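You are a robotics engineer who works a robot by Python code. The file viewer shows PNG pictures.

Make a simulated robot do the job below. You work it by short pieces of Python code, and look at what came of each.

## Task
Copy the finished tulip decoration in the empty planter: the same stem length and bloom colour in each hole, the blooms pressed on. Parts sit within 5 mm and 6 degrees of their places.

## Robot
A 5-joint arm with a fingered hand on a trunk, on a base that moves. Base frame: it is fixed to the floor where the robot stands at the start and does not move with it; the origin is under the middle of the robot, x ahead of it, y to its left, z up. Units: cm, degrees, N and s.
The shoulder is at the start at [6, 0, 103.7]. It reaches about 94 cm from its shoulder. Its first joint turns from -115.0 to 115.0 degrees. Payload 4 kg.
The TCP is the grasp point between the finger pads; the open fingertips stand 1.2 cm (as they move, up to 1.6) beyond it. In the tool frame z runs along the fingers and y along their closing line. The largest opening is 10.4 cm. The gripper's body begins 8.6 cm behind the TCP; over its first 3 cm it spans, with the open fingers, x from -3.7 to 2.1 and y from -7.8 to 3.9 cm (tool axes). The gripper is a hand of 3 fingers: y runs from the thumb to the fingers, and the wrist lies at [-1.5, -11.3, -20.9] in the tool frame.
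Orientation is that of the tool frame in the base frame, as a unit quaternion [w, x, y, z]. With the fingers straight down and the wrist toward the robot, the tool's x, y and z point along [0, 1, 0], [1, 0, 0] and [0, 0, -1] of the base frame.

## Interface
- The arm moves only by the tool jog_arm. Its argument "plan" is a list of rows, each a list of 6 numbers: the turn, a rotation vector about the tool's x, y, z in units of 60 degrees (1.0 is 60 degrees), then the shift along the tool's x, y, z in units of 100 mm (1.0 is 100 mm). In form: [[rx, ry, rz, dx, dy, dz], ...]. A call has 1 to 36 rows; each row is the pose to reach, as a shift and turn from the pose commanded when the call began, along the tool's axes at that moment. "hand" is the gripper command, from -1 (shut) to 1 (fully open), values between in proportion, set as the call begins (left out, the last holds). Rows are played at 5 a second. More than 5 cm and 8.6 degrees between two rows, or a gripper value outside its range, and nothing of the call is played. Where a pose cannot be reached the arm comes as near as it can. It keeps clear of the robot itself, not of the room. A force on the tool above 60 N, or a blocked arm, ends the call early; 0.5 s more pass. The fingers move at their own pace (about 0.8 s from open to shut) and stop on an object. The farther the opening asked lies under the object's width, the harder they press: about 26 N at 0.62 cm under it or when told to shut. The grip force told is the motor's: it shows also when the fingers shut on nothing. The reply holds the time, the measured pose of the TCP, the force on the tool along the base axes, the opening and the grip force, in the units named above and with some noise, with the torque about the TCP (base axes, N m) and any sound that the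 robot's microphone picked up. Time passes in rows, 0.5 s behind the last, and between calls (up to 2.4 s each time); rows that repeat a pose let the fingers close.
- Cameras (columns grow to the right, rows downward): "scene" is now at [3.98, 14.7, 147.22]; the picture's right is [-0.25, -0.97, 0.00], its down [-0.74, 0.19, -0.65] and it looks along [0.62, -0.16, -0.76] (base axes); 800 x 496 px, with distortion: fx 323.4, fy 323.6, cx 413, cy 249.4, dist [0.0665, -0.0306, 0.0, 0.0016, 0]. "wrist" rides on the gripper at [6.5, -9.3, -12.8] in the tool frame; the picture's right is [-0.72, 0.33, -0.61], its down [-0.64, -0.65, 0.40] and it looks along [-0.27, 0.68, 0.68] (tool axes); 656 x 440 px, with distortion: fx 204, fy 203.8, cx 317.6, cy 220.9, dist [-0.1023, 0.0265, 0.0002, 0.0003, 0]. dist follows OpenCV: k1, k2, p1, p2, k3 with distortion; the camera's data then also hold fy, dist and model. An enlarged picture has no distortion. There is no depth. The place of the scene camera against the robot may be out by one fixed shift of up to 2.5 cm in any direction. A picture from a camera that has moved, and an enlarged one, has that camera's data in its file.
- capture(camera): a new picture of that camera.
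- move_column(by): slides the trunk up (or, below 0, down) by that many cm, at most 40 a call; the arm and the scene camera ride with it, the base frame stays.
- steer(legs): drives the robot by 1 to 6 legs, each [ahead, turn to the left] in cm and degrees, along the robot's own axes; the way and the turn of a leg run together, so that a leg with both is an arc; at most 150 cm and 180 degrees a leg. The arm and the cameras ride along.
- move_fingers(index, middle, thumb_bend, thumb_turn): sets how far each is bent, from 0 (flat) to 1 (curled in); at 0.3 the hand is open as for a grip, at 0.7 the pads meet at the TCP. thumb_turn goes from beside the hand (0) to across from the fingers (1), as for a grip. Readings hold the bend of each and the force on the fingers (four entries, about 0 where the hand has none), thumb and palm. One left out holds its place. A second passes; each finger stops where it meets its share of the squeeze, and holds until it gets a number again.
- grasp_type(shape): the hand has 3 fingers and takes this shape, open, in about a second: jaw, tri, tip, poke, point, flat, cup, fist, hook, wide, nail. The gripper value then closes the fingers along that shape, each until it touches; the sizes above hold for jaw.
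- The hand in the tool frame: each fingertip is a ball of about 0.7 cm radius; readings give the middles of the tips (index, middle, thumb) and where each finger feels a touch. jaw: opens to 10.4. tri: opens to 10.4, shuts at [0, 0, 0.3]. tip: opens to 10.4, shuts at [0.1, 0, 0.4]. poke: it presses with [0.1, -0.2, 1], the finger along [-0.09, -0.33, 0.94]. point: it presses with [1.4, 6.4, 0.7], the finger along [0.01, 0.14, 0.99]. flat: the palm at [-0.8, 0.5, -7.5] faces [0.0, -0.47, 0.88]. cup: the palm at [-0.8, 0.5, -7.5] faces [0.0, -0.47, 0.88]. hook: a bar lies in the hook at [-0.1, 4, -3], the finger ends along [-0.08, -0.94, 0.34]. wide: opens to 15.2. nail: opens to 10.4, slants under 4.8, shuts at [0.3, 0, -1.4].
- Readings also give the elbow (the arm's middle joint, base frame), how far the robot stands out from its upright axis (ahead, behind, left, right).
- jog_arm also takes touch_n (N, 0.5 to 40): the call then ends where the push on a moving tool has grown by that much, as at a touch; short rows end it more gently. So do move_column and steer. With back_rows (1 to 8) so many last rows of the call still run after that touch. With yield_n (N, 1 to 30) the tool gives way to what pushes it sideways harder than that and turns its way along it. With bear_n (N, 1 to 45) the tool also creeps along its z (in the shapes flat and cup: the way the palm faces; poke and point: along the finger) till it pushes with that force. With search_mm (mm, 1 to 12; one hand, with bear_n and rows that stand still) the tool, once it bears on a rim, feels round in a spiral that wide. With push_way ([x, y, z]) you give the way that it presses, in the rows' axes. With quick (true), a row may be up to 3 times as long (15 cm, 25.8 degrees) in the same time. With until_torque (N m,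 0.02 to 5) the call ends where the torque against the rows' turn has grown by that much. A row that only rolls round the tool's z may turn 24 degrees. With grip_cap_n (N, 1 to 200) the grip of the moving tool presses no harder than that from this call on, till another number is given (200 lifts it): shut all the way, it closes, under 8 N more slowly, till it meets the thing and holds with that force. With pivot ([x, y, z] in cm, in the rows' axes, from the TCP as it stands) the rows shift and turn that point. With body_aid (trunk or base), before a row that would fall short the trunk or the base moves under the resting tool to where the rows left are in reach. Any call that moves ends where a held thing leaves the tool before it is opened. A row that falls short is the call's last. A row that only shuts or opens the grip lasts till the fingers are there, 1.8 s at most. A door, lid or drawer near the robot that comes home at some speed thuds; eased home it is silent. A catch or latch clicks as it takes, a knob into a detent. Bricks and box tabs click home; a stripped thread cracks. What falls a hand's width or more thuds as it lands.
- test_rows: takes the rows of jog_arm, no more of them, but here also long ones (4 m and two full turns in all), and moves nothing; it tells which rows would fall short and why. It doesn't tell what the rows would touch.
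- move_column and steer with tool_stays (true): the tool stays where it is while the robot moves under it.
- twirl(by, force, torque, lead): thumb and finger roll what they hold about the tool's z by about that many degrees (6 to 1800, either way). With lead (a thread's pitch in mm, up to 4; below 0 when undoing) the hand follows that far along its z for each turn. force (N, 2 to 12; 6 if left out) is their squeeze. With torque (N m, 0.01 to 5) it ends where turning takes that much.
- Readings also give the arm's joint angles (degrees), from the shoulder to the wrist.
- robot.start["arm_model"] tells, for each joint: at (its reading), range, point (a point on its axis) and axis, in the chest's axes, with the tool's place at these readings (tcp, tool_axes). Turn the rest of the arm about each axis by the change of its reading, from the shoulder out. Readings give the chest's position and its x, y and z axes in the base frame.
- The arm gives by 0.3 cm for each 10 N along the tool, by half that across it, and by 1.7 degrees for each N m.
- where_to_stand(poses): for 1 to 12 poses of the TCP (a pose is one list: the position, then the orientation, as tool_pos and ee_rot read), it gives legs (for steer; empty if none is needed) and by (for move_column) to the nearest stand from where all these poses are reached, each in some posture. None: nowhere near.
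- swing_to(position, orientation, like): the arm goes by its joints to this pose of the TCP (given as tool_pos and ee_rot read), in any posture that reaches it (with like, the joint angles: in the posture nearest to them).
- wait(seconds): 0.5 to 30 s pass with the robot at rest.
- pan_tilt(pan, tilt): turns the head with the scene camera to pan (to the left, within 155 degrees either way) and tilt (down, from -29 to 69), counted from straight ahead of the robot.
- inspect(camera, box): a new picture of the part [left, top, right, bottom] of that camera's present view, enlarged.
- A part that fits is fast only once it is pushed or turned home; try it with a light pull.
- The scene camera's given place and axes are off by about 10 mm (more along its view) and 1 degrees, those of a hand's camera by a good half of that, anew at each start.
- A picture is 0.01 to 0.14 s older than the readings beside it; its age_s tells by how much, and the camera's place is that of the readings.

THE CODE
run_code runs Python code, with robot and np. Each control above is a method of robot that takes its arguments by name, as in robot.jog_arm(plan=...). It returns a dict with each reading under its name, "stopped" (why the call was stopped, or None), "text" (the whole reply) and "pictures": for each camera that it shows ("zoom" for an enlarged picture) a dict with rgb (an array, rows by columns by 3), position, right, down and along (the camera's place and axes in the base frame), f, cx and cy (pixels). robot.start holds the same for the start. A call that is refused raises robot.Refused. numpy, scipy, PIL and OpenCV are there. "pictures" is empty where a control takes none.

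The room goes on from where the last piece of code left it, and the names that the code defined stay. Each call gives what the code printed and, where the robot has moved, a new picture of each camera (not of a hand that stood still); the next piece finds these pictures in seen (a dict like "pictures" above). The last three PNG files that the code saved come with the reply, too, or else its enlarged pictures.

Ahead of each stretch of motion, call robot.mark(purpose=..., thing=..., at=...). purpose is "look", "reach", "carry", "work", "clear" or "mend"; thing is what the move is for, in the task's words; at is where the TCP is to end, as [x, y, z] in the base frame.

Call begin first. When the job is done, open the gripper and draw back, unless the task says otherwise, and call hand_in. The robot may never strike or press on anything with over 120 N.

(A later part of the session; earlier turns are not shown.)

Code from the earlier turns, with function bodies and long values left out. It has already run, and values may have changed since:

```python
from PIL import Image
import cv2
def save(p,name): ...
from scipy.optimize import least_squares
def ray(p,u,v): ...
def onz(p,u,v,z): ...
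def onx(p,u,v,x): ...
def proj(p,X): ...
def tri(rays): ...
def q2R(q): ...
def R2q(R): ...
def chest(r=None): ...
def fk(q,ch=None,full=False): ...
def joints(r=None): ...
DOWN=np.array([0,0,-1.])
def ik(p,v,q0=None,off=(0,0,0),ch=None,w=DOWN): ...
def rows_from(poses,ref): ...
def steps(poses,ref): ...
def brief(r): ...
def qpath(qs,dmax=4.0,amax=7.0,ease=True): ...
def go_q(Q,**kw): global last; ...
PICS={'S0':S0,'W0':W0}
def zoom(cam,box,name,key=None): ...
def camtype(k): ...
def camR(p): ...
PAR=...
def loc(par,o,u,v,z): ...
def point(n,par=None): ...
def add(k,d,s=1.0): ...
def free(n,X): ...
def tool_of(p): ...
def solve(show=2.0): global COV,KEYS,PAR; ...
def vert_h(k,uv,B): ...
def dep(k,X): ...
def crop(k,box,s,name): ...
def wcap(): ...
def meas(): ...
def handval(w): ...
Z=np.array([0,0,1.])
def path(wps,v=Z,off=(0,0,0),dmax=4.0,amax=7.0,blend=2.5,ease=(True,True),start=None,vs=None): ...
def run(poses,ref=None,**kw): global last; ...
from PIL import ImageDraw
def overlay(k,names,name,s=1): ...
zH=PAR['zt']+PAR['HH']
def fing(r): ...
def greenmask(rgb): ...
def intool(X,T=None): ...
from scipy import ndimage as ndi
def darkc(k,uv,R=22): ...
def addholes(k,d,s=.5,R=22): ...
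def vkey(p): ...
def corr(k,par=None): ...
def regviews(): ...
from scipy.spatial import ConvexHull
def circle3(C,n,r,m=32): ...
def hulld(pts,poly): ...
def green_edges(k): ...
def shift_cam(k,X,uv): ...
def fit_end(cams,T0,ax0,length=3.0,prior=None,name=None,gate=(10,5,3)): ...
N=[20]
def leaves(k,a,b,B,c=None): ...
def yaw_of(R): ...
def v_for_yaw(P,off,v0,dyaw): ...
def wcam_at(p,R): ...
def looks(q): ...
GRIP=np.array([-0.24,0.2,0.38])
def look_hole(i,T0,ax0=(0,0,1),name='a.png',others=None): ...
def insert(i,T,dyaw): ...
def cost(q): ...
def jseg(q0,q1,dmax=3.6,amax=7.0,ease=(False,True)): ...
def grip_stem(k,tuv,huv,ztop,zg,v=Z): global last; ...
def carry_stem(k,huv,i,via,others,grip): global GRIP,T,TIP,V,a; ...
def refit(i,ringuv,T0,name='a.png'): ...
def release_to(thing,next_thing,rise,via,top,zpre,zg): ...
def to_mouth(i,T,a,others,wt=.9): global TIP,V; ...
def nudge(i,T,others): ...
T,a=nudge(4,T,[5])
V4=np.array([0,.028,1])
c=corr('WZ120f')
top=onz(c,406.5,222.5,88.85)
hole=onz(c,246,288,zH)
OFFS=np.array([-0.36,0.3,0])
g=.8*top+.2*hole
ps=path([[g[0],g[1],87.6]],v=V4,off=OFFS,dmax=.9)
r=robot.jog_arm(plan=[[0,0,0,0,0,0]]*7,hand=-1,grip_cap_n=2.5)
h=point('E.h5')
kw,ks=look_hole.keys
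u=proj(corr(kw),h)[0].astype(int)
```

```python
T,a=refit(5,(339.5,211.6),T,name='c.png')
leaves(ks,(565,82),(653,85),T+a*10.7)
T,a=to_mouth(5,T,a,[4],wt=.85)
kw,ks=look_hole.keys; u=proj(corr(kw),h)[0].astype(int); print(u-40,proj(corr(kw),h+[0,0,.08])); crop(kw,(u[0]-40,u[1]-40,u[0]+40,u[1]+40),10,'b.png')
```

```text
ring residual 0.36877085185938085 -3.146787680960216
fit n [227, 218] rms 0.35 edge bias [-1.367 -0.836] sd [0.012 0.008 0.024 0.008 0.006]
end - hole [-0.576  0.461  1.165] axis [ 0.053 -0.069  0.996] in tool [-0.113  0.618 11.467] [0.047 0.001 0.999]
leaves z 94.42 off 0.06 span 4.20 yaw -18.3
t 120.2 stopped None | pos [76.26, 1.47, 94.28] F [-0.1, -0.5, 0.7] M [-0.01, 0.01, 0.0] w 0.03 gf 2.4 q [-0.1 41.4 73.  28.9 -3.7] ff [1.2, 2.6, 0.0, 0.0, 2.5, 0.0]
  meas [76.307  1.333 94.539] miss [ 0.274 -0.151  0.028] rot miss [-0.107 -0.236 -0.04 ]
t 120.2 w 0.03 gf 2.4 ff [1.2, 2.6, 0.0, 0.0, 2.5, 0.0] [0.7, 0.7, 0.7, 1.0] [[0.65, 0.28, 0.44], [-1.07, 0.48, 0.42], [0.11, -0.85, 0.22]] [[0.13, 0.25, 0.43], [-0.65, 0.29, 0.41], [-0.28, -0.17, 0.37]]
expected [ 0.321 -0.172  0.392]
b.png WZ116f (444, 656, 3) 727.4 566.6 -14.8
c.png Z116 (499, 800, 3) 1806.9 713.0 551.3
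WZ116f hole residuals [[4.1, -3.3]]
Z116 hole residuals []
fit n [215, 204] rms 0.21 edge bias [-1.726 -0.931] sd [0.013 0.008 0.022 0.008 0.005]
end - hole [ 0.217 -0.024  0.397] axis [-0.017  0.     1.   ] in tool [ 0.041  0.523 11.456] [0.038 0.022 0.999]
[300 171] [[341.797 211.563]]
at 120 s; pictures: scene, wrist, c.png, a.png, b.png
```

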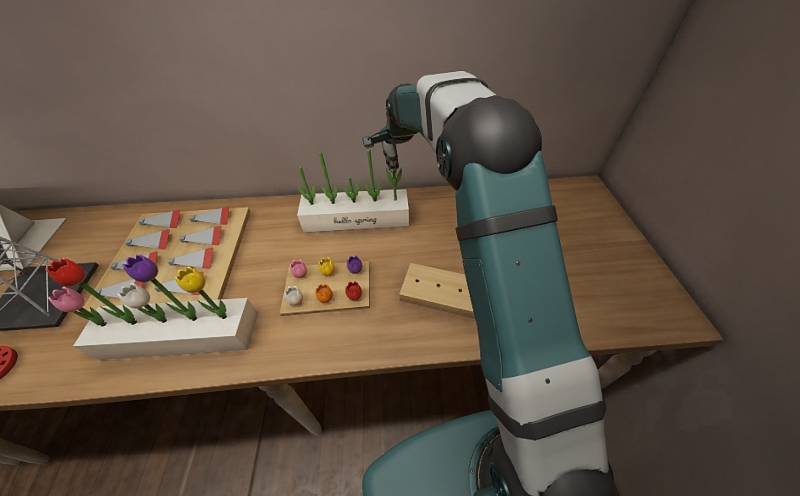

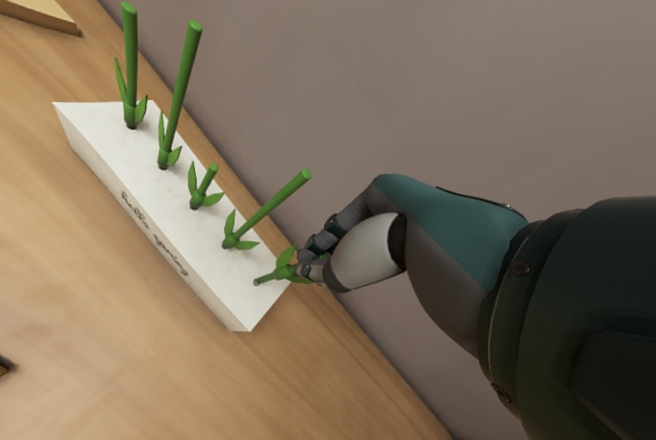

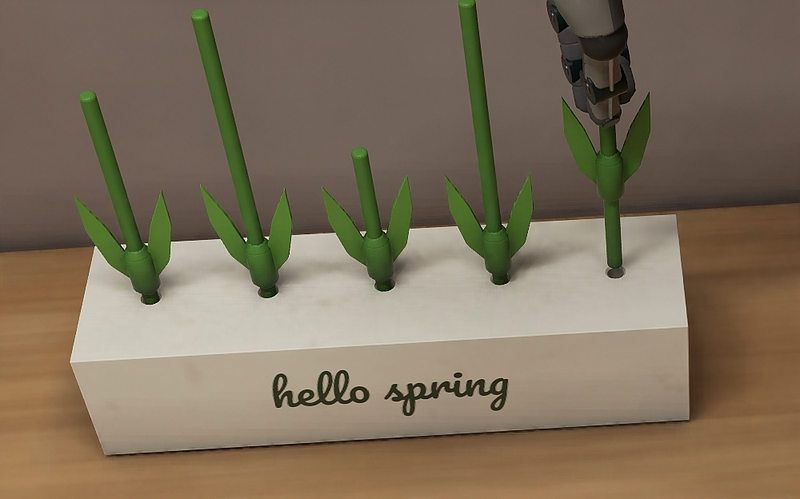

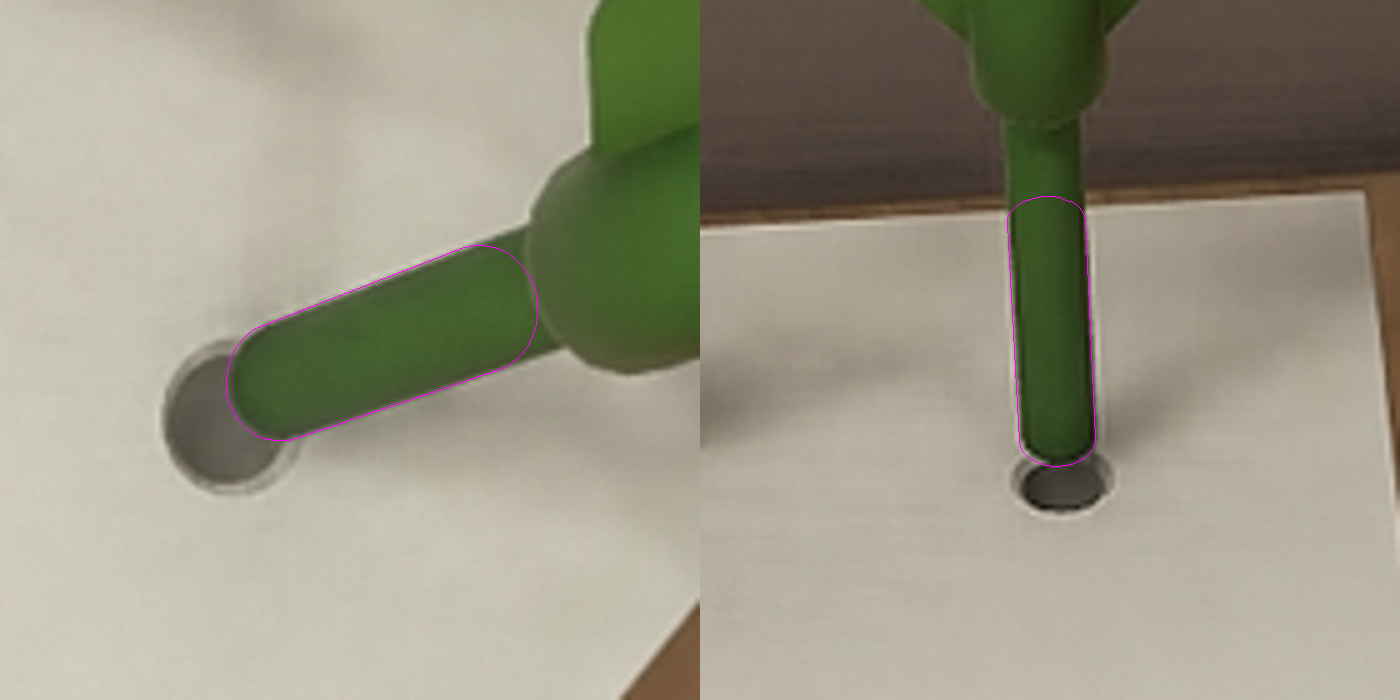

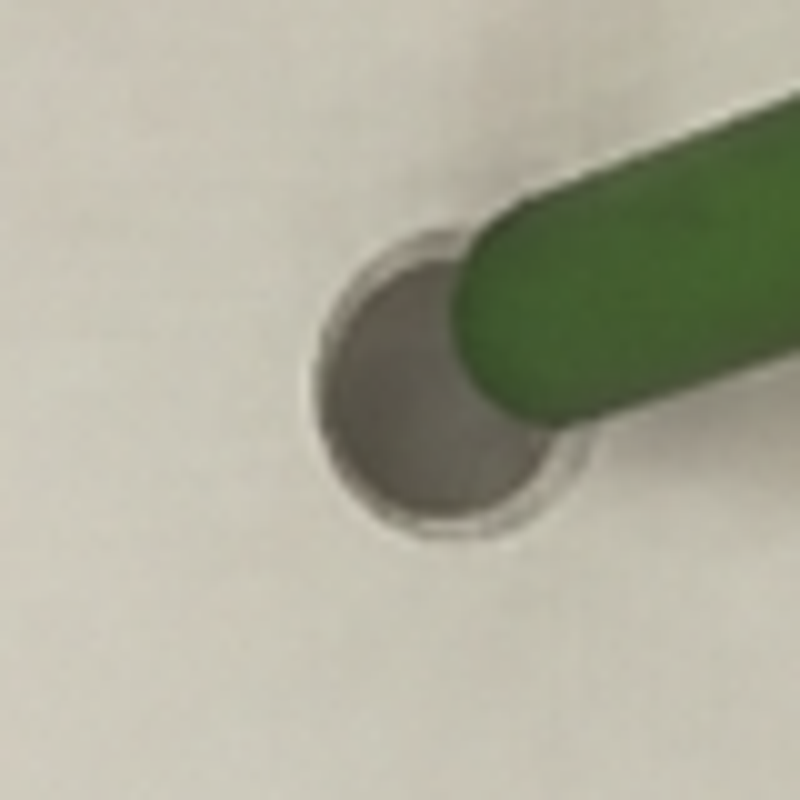

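```python
T,a=refit(5,(345.2,209.0),T,name='c.png'); leaves(ks,(562,97),(649,92),T+a*10.7)
def insert(i,T,dyaw):
    h=point('E.h%d'%i); tp,tR=meas(); G=tp+tR@GRIP; Vn=tR.T@DOWN; d=h-T; dz=T[2]-h[2]
    G0=G+[d[0],d[1],-.08]; G2=G+[d[0],d[1],-dz-2.2]; G3=G+[d[0],d[1],-dz-3.7]; G4=G+[d[0],d[1],-dz-4.25]
    V2=v_for_yaw(G3,GRIP,Vn,dyaw) if abs(dyaw)>1 else Vn
    p0=path([G0],v=Vn,off=GRIP); ref=path.ref
    ps=p0+path([G2,G3,G4],vs=[Vn,V2,V2],off=GRIP,dmax=.45,amax=4,blend=.15,start=p0[-1])
    r=run(ps,ref,touch_n=2.5); fing(r); tp,tR=meas(); print('depth',(tp+tR@GRIP-G)[2]+dz)
    N[0]+=10; kw,ks='WZ%df'%N[0],'Z%d'%N[0]
    u=proj(corr(('w',wcap())),h+[0,0,3])[0]; zoom('wrist',[int(u[0]-60),int(u[1]-58),int(u[0]+60),int(u[1]+58)],'a.png',kw); zoom('scene',[280,135,423,230],'b.png',ks)
insert(5,T,0)
```

```text
ring residual 3.4031973650243117 -2.563282083156679
fit n [218, 205] rms 0.24 edge bias [-1.646 -0.941] sd [0.014 0.008 0.023 0.009 0.005]
end - hole [ 0.285 -0.053  0.32 ] axis [-0.012 -0.003  1.   ] in tool [ 0.011  0.589 11.534] [0.042 0.017 0.999]
leaves z 93.72 off 0.03 span 4.17 yaw -9.5
t 123.3 stopped stopped in row 13: the force on the tool changed by as much as was asked; the commanded pose now lies on the row's line, as far along as the tool got | pos [76.05, 1.64, 90.27] F [0.9, -0.2, 0.2] M [-0.05, -0.01, 0.02] w 0.03 gf 2.6 q [-0.2 43.8 75.8 23.8 -3.6] ff [2.1, 3.2, 0.0, 0.0, 2.1, 0.1]
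  meas [76.003  1.496 90.349] miss [-0.019  0.11   0.38 ] rot miss [ 0.082  0.126 -0.083]
t 123.3 w 0.03 gf 2.6 ff [2.1, 3.2, 0.0, 0.0, 2.1, 0.1] [0.71, 0.7, 0.7, 1.0] [[0.63, 0.14, 0.41], [-1.16, 0.37, 0.56], [0.11, -0.85, 0.22]] [[0.21, 0.26, 0.39], [-0.57, 0.28, 0.39], [0.0, -0.12, 0.38]]
depth -3.871168678592241
a.png WZ126f (444, 656, 3) 745.6 442.5 33.2
b.png Z126 (499, 800, 3) 1713.2 722.7 600.8
at 123 s; pictures: scene, wrist, c.png, a.png, b.png
```

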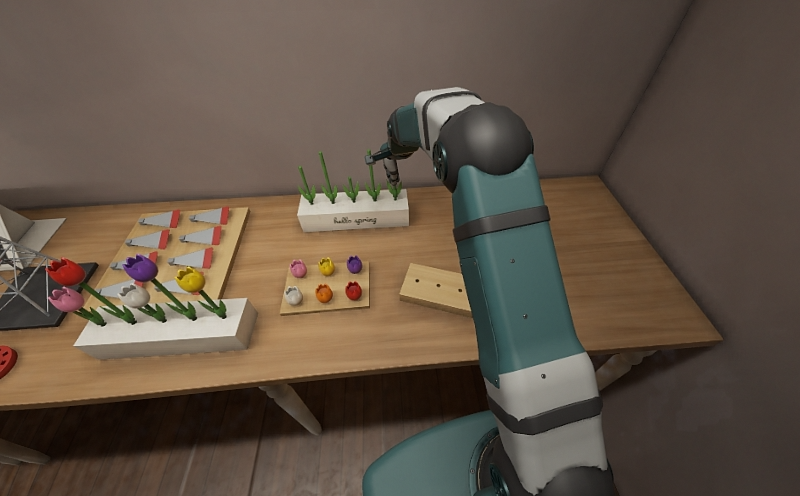

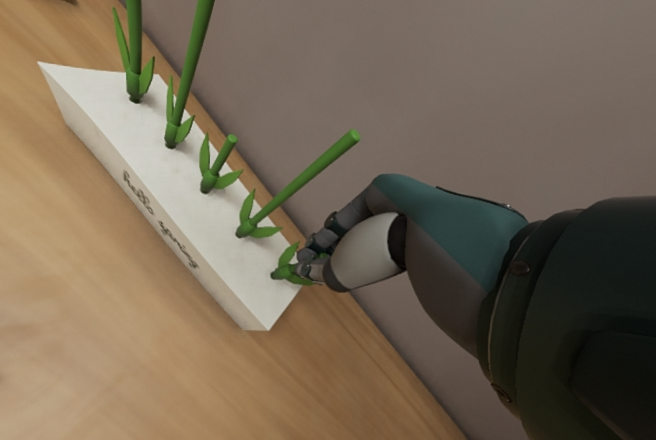

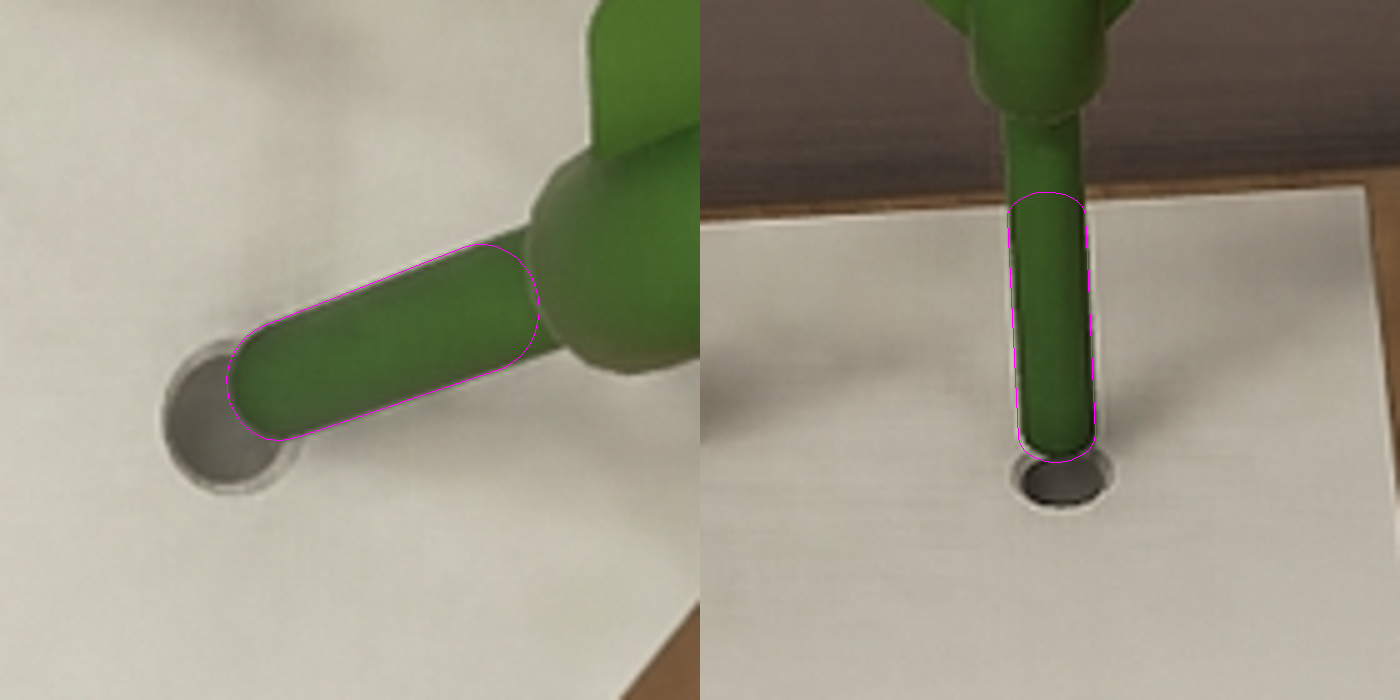

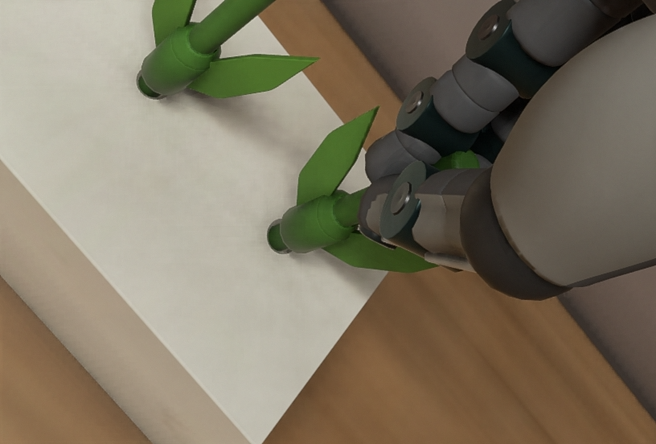

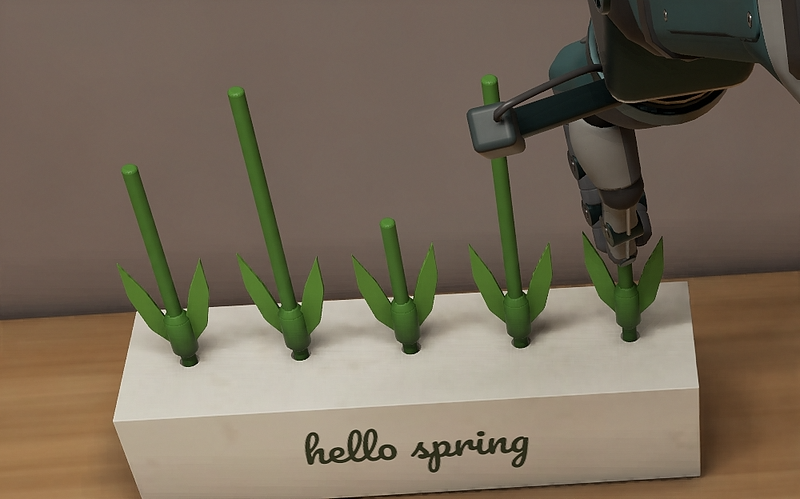

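```python
add('WZtray',{'T.blt':(225,35),'T.brt':(546,123),'T.flt':(96,317),'T.frt':(479,405)},1.3)
regviews(); 
import io,contextlib
with contextlib.redirect_stdout(io.StringIO()): solve()
print({k:round(PAR[k],2) for k in ['zt','Ex','Ey','H','Tx','Ty','Ta','TH','wr0','wr1','wr2','wt0','wt1','wt2']},point('E.h3'))
BL={}
for n,a_,b_,c_ in [('pink',(217,150),(363,88),(250,103)),('yellow',(391,138),(415,167),(371,136)),('purple',(563,125),(466,249),(487,166)),('white',(187,316),(229,128),(175,278)),('orange',(373,301),(289,221),(311,311)),('red',(558,286),(348,317),(441,343))]:
    X,e=tri([ray(corr('Zblooms'),*a_),ray(corr('WZblooms'),*b_),ray(corr('WZtray'),*c_)]); BL[n]=X; print(n,X,np.round(e,2))
def hsv(k): return cv2.cvtColor(np.asarray(PICS[k]['rgb']).astype(np.uint8),cv2.COLOR_RGB2HSV).astype(float)
for n in BL:
    for k in ['Zblooms','WZ2d']:
        u=proj(corr(k),BL[n]+[-1.5,0,-1.2])[0].astype(int); print(n,k,u,np.asarray(PICS[k]['rgb'])[u[1],u[0]],hsv(k)[u[1],u[0]],end=' | ')
    print()
crop('Zblooms',(480,60,680,380),3,'a.png'); crop('WZ2d',(280,200,560,390),4,'b.png')
```

```text
{'zt': 76.05, 'Ex': 78.62, 'Ey': 12.85, 'H': 6.75, 'Tx': 55.39, 'Ty': 23.71, 'Ta': -9.42, 'TH': 1.05, 'wr0': -0.07, 'wr1': 0.24, 'wr2': -0.19, 'wt0': 0.38, 'wt1': -0.17, 'wt2': -0.48} [78.623 12.851 82.805]
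pink [60.545 29.946 80.336] [0.01 0.03 0.02]
yellow [59.425 23.073 80.353] [0.06 0.1  0.04]
purple [58.324 16.172 80.248] [0.03 0.05 0.02]
white [52.636 31.278 80.457] [0.02 0.01 0.03]
orange [51.508 24.385 80.502] [0.05 0.07 0.06]
red [50.328 17.461 80.517] [0.03 0.03 0.03]
pink Zblooms [226 196] [152  82  88] [177. 117. 152.] | pink WZ2d [263  96] [167  92  99] [177. 115. 167.] | 
yellow Zblooms [399 182] [157 113  13] [ 21. 234. 157.] | yellow WZ2d [377 190] [176 132  18] [ 22. 229. 176.] | 
purple Zblooms [572 170] [80 42 79] [151. 121.  80.] | purple WZ2d [480 275] [89 51 94] [147. 117.  94.] | 
white Zblooms [197 365] [162 146 126] [ 17.  57. 162.] | white WZ2d [ 43 129] [173 160 139] [ 19.  50. 173.] | 
orange Zblooms [383 349] [162  80  15] [ 13. 231. 162.] | orange WZ2d [200 243] [173  88  16] [ 14. 231. 173.] | 
red Zblooms [568 334] [134  32  19] [  3. 219. 134.] | red WZ2d [337 345] [146  39  25] [  3. 211. 146.] |
at 123 s; pictures: a.png, b.png
```

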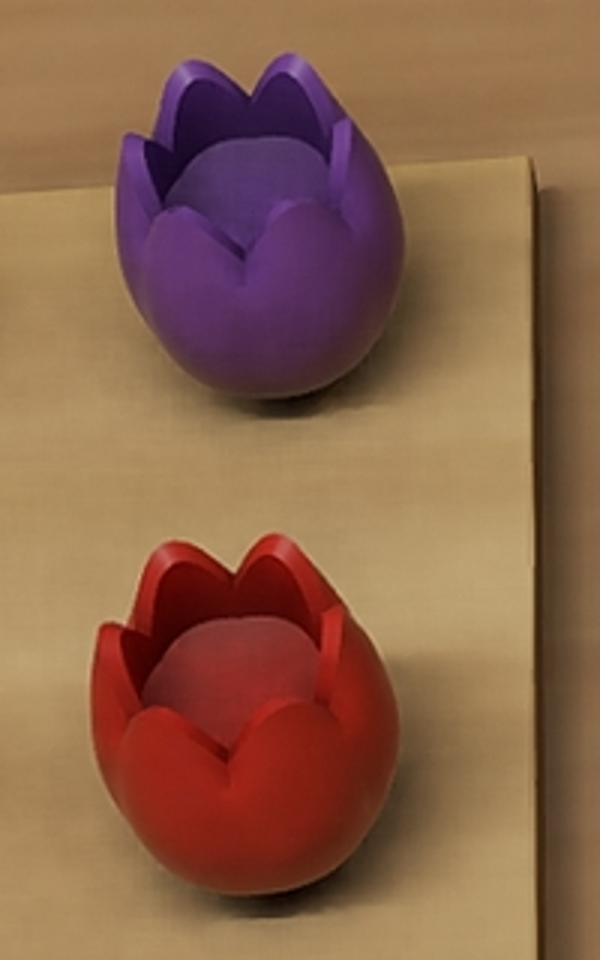

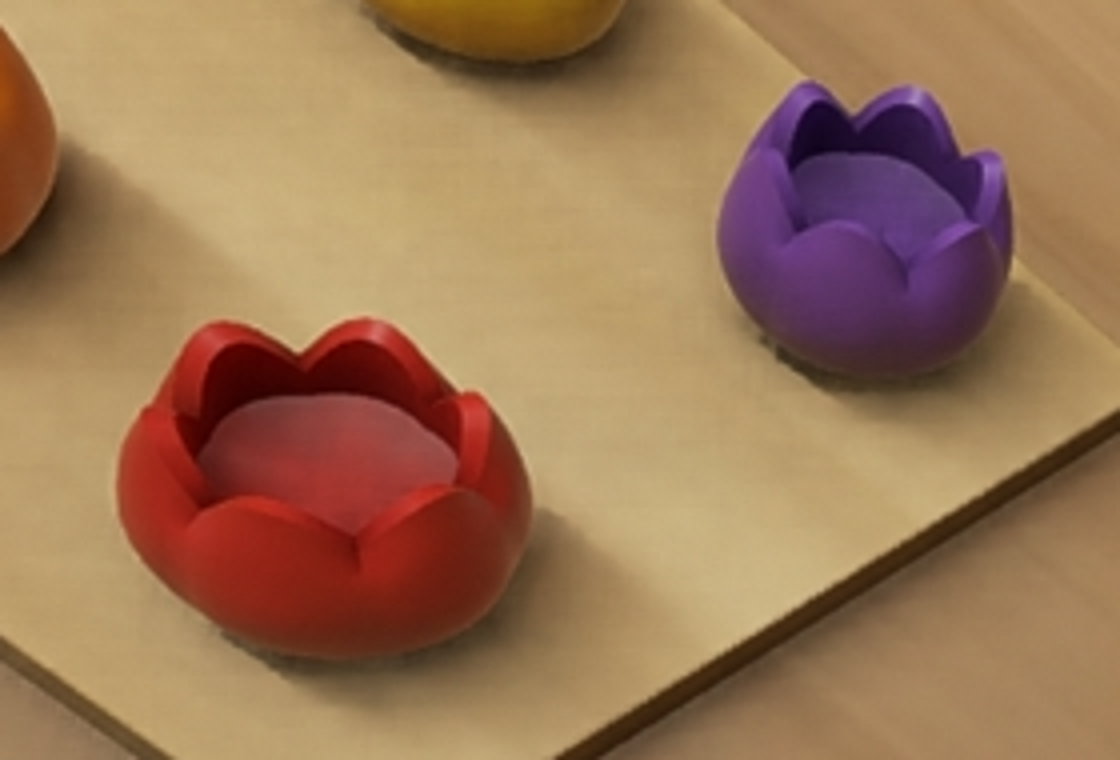

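```python
def colorscore(rgb,n):
    a=np.asarray(rgb).astype(np.float32); R,G,B=a[...,0],a[...,1],a[...,2]; s=R+G+B+15
    return {'red':(R-1.9*G)/s*3,'purple':(B-1.05*G)/s*3,'pink':((B-G*0.9)/s*6)*(R>G*1.15),'yellow':((G-2.6*B)/s*3)-np.maximum(0,G-R)/s*20}[n]
def edges_of(k,n,near):
    g=colorscore(PICS[k]['rgb'],n); s=3; G=cv2.resize(cv2.GaussianBlur(g.astype(np.float32),(0,0),.6),None,fx=s,fy=s,interpolation=cv2.INTER_CUBIC)
    m=ndi.binary_fill_holes(ndi.binary_closing(G>0,iterations=2)); lab,_=ndi.label(m); l=lab[int(near[1]*s),int(near[0]*s)]
    cs,_=cv2.findContours((lab==l).astype(np.uint8),cv2.RETR_EXTERNAL,cv2.CHAIN_APPROX_NONE); return (max(cs,key=len)[:,0]+.5)/s-.5
ZN=np.array([0,.25,.6,1.1,1.7,2.3,2.9,3.4])
RN=np.array([.8,1.25,1.55,1.8,1.92,1.92,1.8,1.65])
def bloom_rings(B,a,RN_=None):
    RN_=RN if RN_ is None else RN_
    return [circle3(B+a*z,a,r,48) for z,r in zip(ZN,RN_)]
def lower_pts(c,E,B,a,zmax=2.7):
    # outline points whose nearest ring lies below the petals
    rings=[proj(c,x) for x in bloom_rings(B,a)]+[proj(c,circle3(B+a*4.5,a,1.45,48))]; zs=np.r_[ZN,4.5]
    allp=np.vstack(rings); lab=np.repeat(zs,48); hv=ConvexHull(allp).vertices
    j=np.argmin(np.linalg.norm(E[:,None]-allp[hv][None],axis=2),1); return lab[hv][j]<=zmax
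ztray=PAR['zt']+PAR['TH']
items=[('Zblooms','red',0),('WZ2d','red',0),('WZblooms','red',0),('WZtray','red',0),('Zblooms','purple',1),('WZ2d','purple',1),('WZblooms','purple',1),('WZtray','purple',1),('Zmodel3','red',2),('Zmodel3','purple',3)]
B0=[np.r_[BL['red'][:2],ztray],np.r_[BL['purple'][:2],ztray],np.r_[point('M.h2')[:2],97.8],np.r_[point('M.h4')[:2],97.8]]
ED=[]
for k,n,i in items:
    c=corr(k); E=edges_of(k,n,proj(c,B0[i]+[0,0,2.2])[0]); E=E[lower_pts(c,E,B0[i],Z)][::5]; ED.append((c,E,i))
def unpack(x): return [np.r_[x[0:2],ztray],np.r_[x[2:4],ztray],np.r_[x[4:6],x[8]],np.r_[x[6:8],x[8]]],x[9:]
def f(x):
    Bs,rn=unpack(x)
    r=[hulld(E,proj(c,np.vstack(bloom_rings(Bs[i],Z,rn))))*np.sqrt(40/len(E)) for c,E,i in ED]
    sl=np.diff(rn)/np.diff(ZN)
    return np.r_[np.concatenate(r),(rn-RN)/.3,np.diff(sl,2)*1.0,(x[4:6]-B0[2][:2])/.15,(x[6:8]-B0[3][:2])/.15]
s=least_squares(f,np.r_[B0[0][:2],B0[1][:2],B0[2][:2],B0[3][:2],97.8,RN],loss='soft_l1'); Bs,rn=unpack(s.x); print(np.sqrt(np.mean(s.fun**2)),Bs,rn,ztray)
RN=rn
def draw_bloom(k,Bl,name,c=None,a=Z,s=2):
    im=Image.fromarray(np.asarray(PICS[k]['rgb']).astype(np.uint8)); im=im.resize((im.width*s,im.height*s),Image.BICUBIC); d=ImageDraw.Draw(im); c=c or corr(k)
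    for B in Bl:
        pl=proj(c,np.vstack(bloom_rings(B,a))); pl=pl[ConvexHull(pl).vertices]; d.line([tuple((p+.5)*s) for p in np.vstack([pl,pl[:1]])],fill=(0,255,255),width=1)
    im.save(name)
draw_bloom('Zblooms',Bs[:2],'a.png'); draw_bloom('Zmodel3',Bs[2:],'b.png'); draw_bloom('WZ2d',Bs[:2],'c.png')
```

```text
0.7512738334656607 [array([50.285, 17.489, 77.101]), array([58.255, 16.205, 77.101]), array([52.133, 62.164, 97.88 ]), array([49.829, 50.498, 97.88 ])] [0.364 0.714 1.204 1.624 1.794 1.86  1.849 1.685] 77.10135391040887
at 123 s; pictures: a.png, b.png, c.png
```

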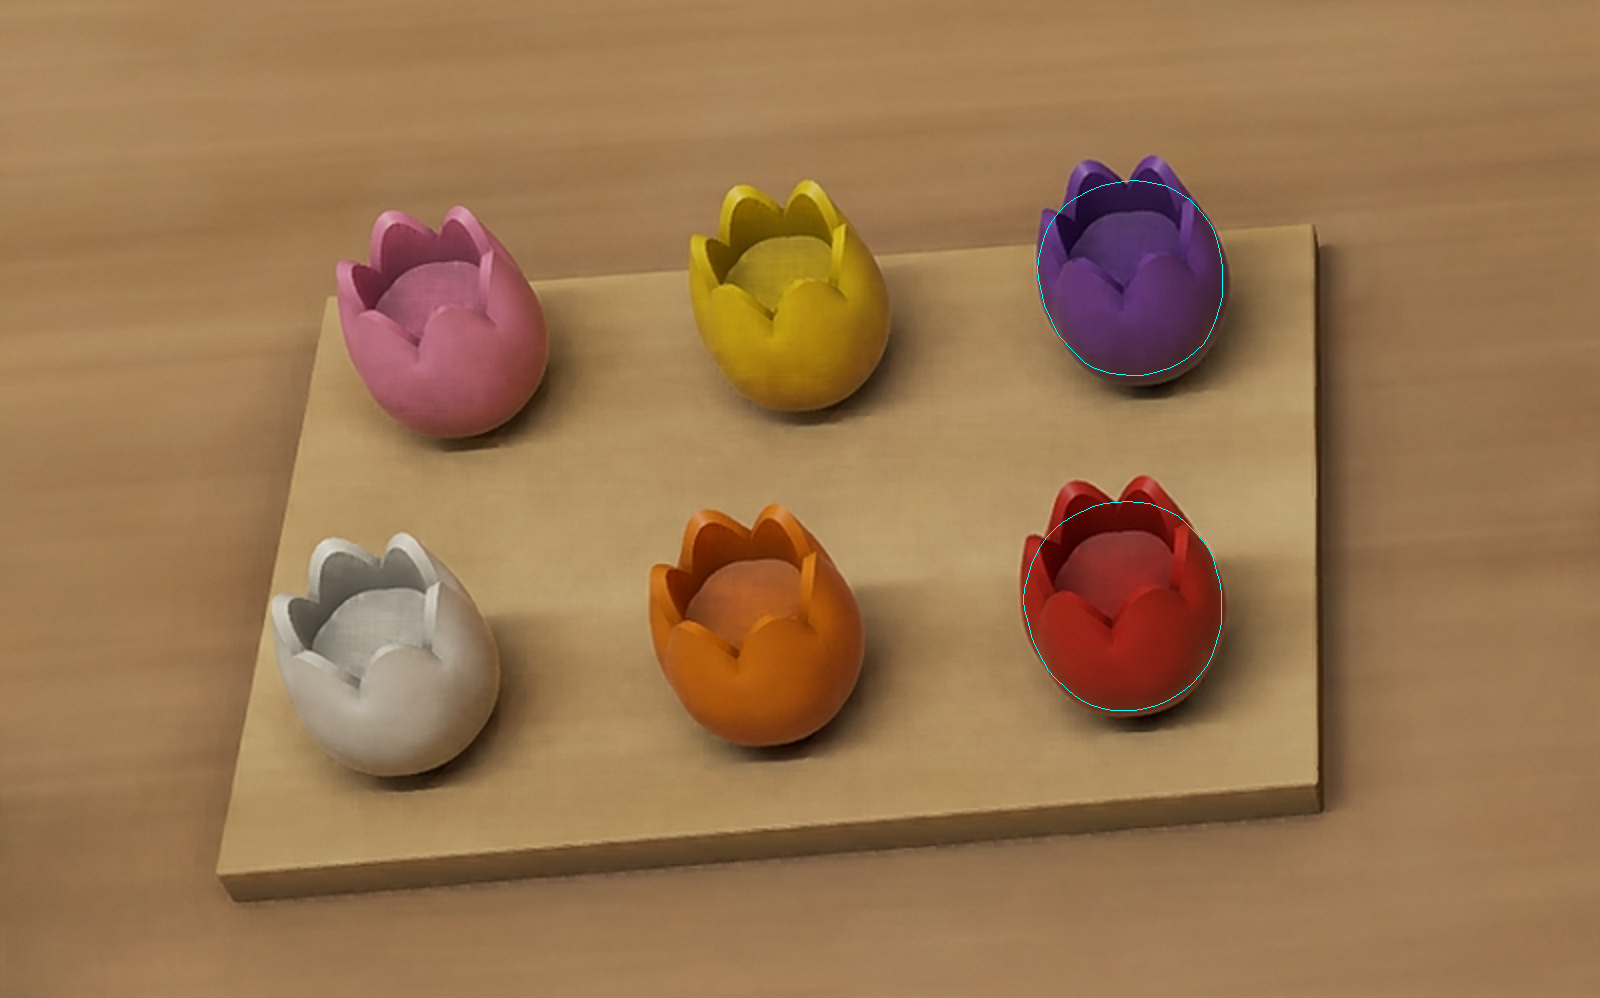

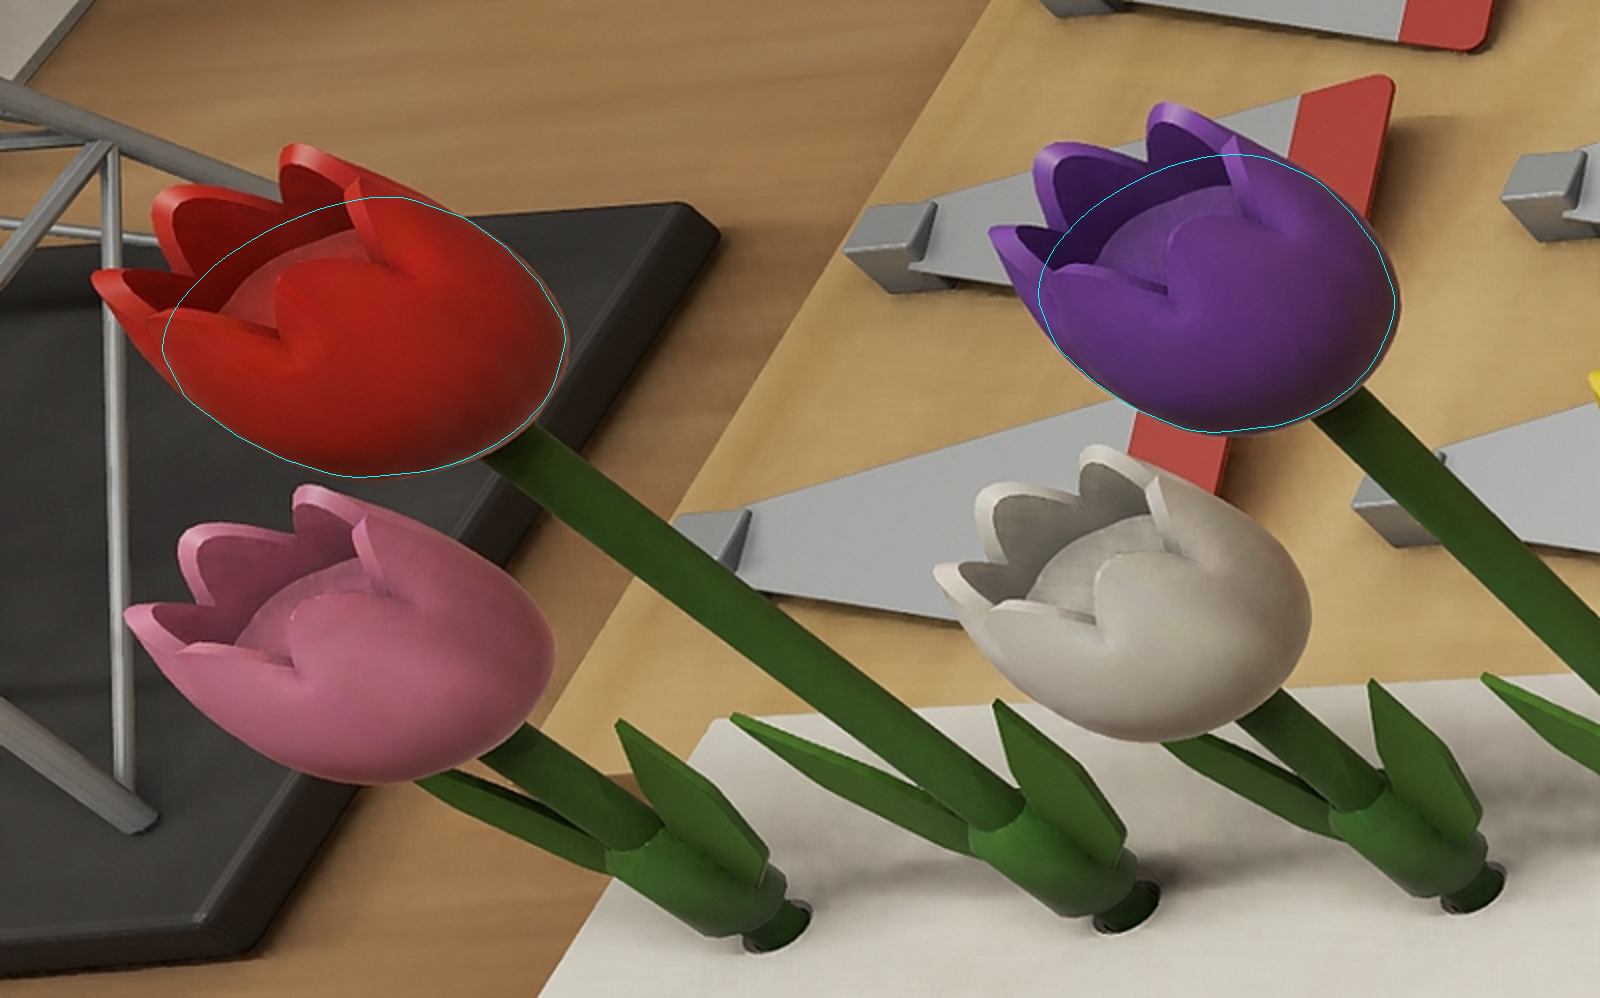

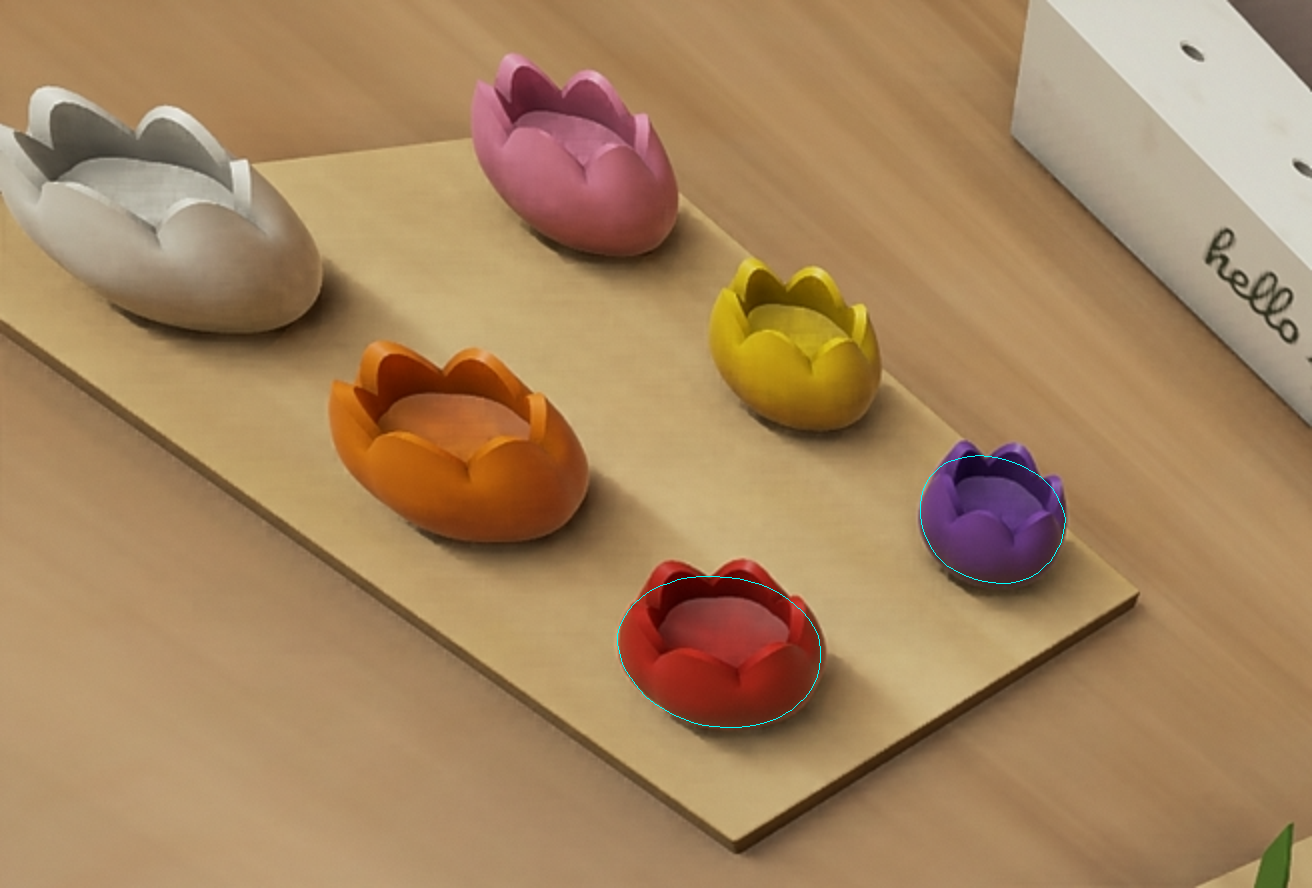

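```python
ZN=np.array([0,.15,.35,.6,.9,1.3,1.7,2.1,2.5,2.9,3.3]); RN=np.interp(ZN,[0,.25,.6,1.1,1.7,2.3,2.9,3.4],[.6,1.0,1.35,1.7,1.87,1.92,1.87,1.72])
def isb(n,col):
    R,G,B=col.T; s=R+G+B+10
    return {'red':R>1.7*G,'purple':(B>.85*G)&(R>1.15*G),'pink':(R>1.35*G)&(B>.75*G),'yellow':(G>2.0*B)&(R>G*1.02)&(R<1.55*G),'orange':(R>1.6*G)&(G>2*B),'white':(B>.6*R)&(s>230)&(R>=G)&(R<1.35*G)}[n]
def snap(k,c,B,a,n,rng=6,zmax=2.6,zmin=-1,keep=None):
    img=cv2.GaussianBlur(np.asarray(PICS[k]['rgb']).astype(np.float32),(0,0),.8)
    rings=[proj(c,x) for x in bloom_rings(B,a)]+[proj(c,circle3(B+a*4.5,a,1.45,48))]; allp=np.vstack(rings); lab=np.repeat(np.r_[ZN,4.5],48)
    hv=ConvexHull(allp).vertices; Pp=allp[hv]; L=lab[hv]; ctr=Pp.mean(0); out=[]
    cum=np.r_[0,np.cumsum(np.linalg.norm(np.roll(Pp,-1,0)-Pp,axis=1))]
    for s_ in np.linspace(0,cum[-1],140,endpoint=False):
        i=np.searchsorted(cum,s_,side='right')-1; j=(i+1)%len(Pp)
        if max(L[i],L[j])>zmax or min(L[i],L[j])<zmin: continue
        t=Pp[j]-Pp[i]; p=Pp[i]+t*(s_-cum[i])/np.linalg.norm(t); nn=np.array([t[1],-t[0]])/np.linalg.norm(t)
        if nn@(p-ctr)<0: nn=-nn
        ts=np.arange(-rng-5,rng+5.01,.25); q=p+ts[:,None]*nn
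        if q.min()<1 or q[:,0].max()>img.shape[1]-2 or q[:,1].max()>img.shape[0]-2: continue
        col=np.stack([ndi.map_coordinates(img[...,ch],[q[:,1],q[:,0]],order=1) for ch in range(3)],1)
        g=np.linalg.norm(col[4:]-col[:-4],axis=1); tt=ts[2:-2]; g=np.where(np.abs(tt)<=rng,g*np.exp(-(tt/rng)**2*.5),0); m=int(np.argmax(g))
        if g[m]<4 or not isb(n,col[[max(0,m+2-18)]])[0]: continue
        w=g[max(0,m-3):m+4]; pt=p+nn*(tt[max(0,m-3):m+4]@w/w.sum())
        if keep is None or keep(pt): out.append(pt)
    return np.array(out).reshape(-1,2)
names=['red','purple','pink','yellow','white','orange']; mn=['pink','red','white','purple']
items=[(k,n,i) for i,n in enumerate(names) for k in ('Zblooms','WZ2d','WZblooms','WZtray')]+[('Zmodel3',n,6+i) for i,n in enumerate(mn)]
x=np.r_[np.concatenate([BL[n][:2]+[-.05,.02] for n in names]),np.concatenate([point('M.h%d'%(i+1))[:2] for i in range(4)]),97.85,RN]; x0=x.copy()
def unpack(x): return [np.r_[x[2*i:2*i+2],ztray] for i in range(6)]+[np.r_[x[12+2*i:14+2*i],x[20]-(8 if i in(0,2) else 0)] for i in range(4)],x[21:]
for rg in (7,4,3):
    Bs,RN=unpack(x); ED=[(corr(k),snap(k,corr(k),Bs[i],Z,n,rg)[::2],i) for k,n,i in items]; ED=[e for e in ED if len(e[1])>5]
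    def f(x):
        Bs,rn=unpack(x); sl=np.diff(rn)/np.diff(ZN)
        r=[hulld(E,proj(c,np.vstack(bloom_rings(Bs[i],Z,rn)))) for c,E,i in ED]
        return np.r_[np.concatenate(r),(rn-x0[21:])/.3,np.diff(sl,2)*3,(x[12:20]-x0[12:20])/.1]
    s=least_squares(f,x,loss='soft_l1',f_scale=.7,max_nfev=15); x=s.x; print(np.sqrt(np.mean(s.fun**2)),x[20],x[21:])
Bs,RN=unpack(x); BP=dict(zip(names,Bs)); print(BP, [Bs[6+i]-point('M.h%d'%(i+1)) for i in range(4)])
draw_bloom('Zblooms',Bs[:6],'a.png'); draw_bloom('Zmodel3',Bs[6:],'b.png')
```

```text
1.4274578040868835 97.90516771879088 [0.637 0.937 1.237 1.489 1.661 1.778 1.851 1.895 1.879 1.825 1.736]
0.8874742340244344 97.89735669945662 [0.64  0.94  1.242 1.495 1.67  1.777 1.852 1.898 1.892 1.844 1.753]
0.757579154600358 97.89580760091278 [0.647 0.943 1.24  1.493 1.669 1.777 1.852 1.898 1.895 1.846 1.752]
{'red': array([50.336, 17.495, 77.101]), 'purple': array([58.221, 16.174, 77.101]), 'pink': array([60.531, 29.973, 77.101]), 'yellow': array([59.382, 23.071, 77.101]), 'white': array([52.72 , 31.356, 77.101]), 'orange': array([51.502, 24.399, 77.101])} [array([-0.003, -0.007,  7.091]), array([ 0.015, -0.034, 15.091]), array([-0.   , -0.035,  7.091]), array([ 0.027, -0.014, 15.091])]
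at 123 s; pictures: a.png, b.png
```

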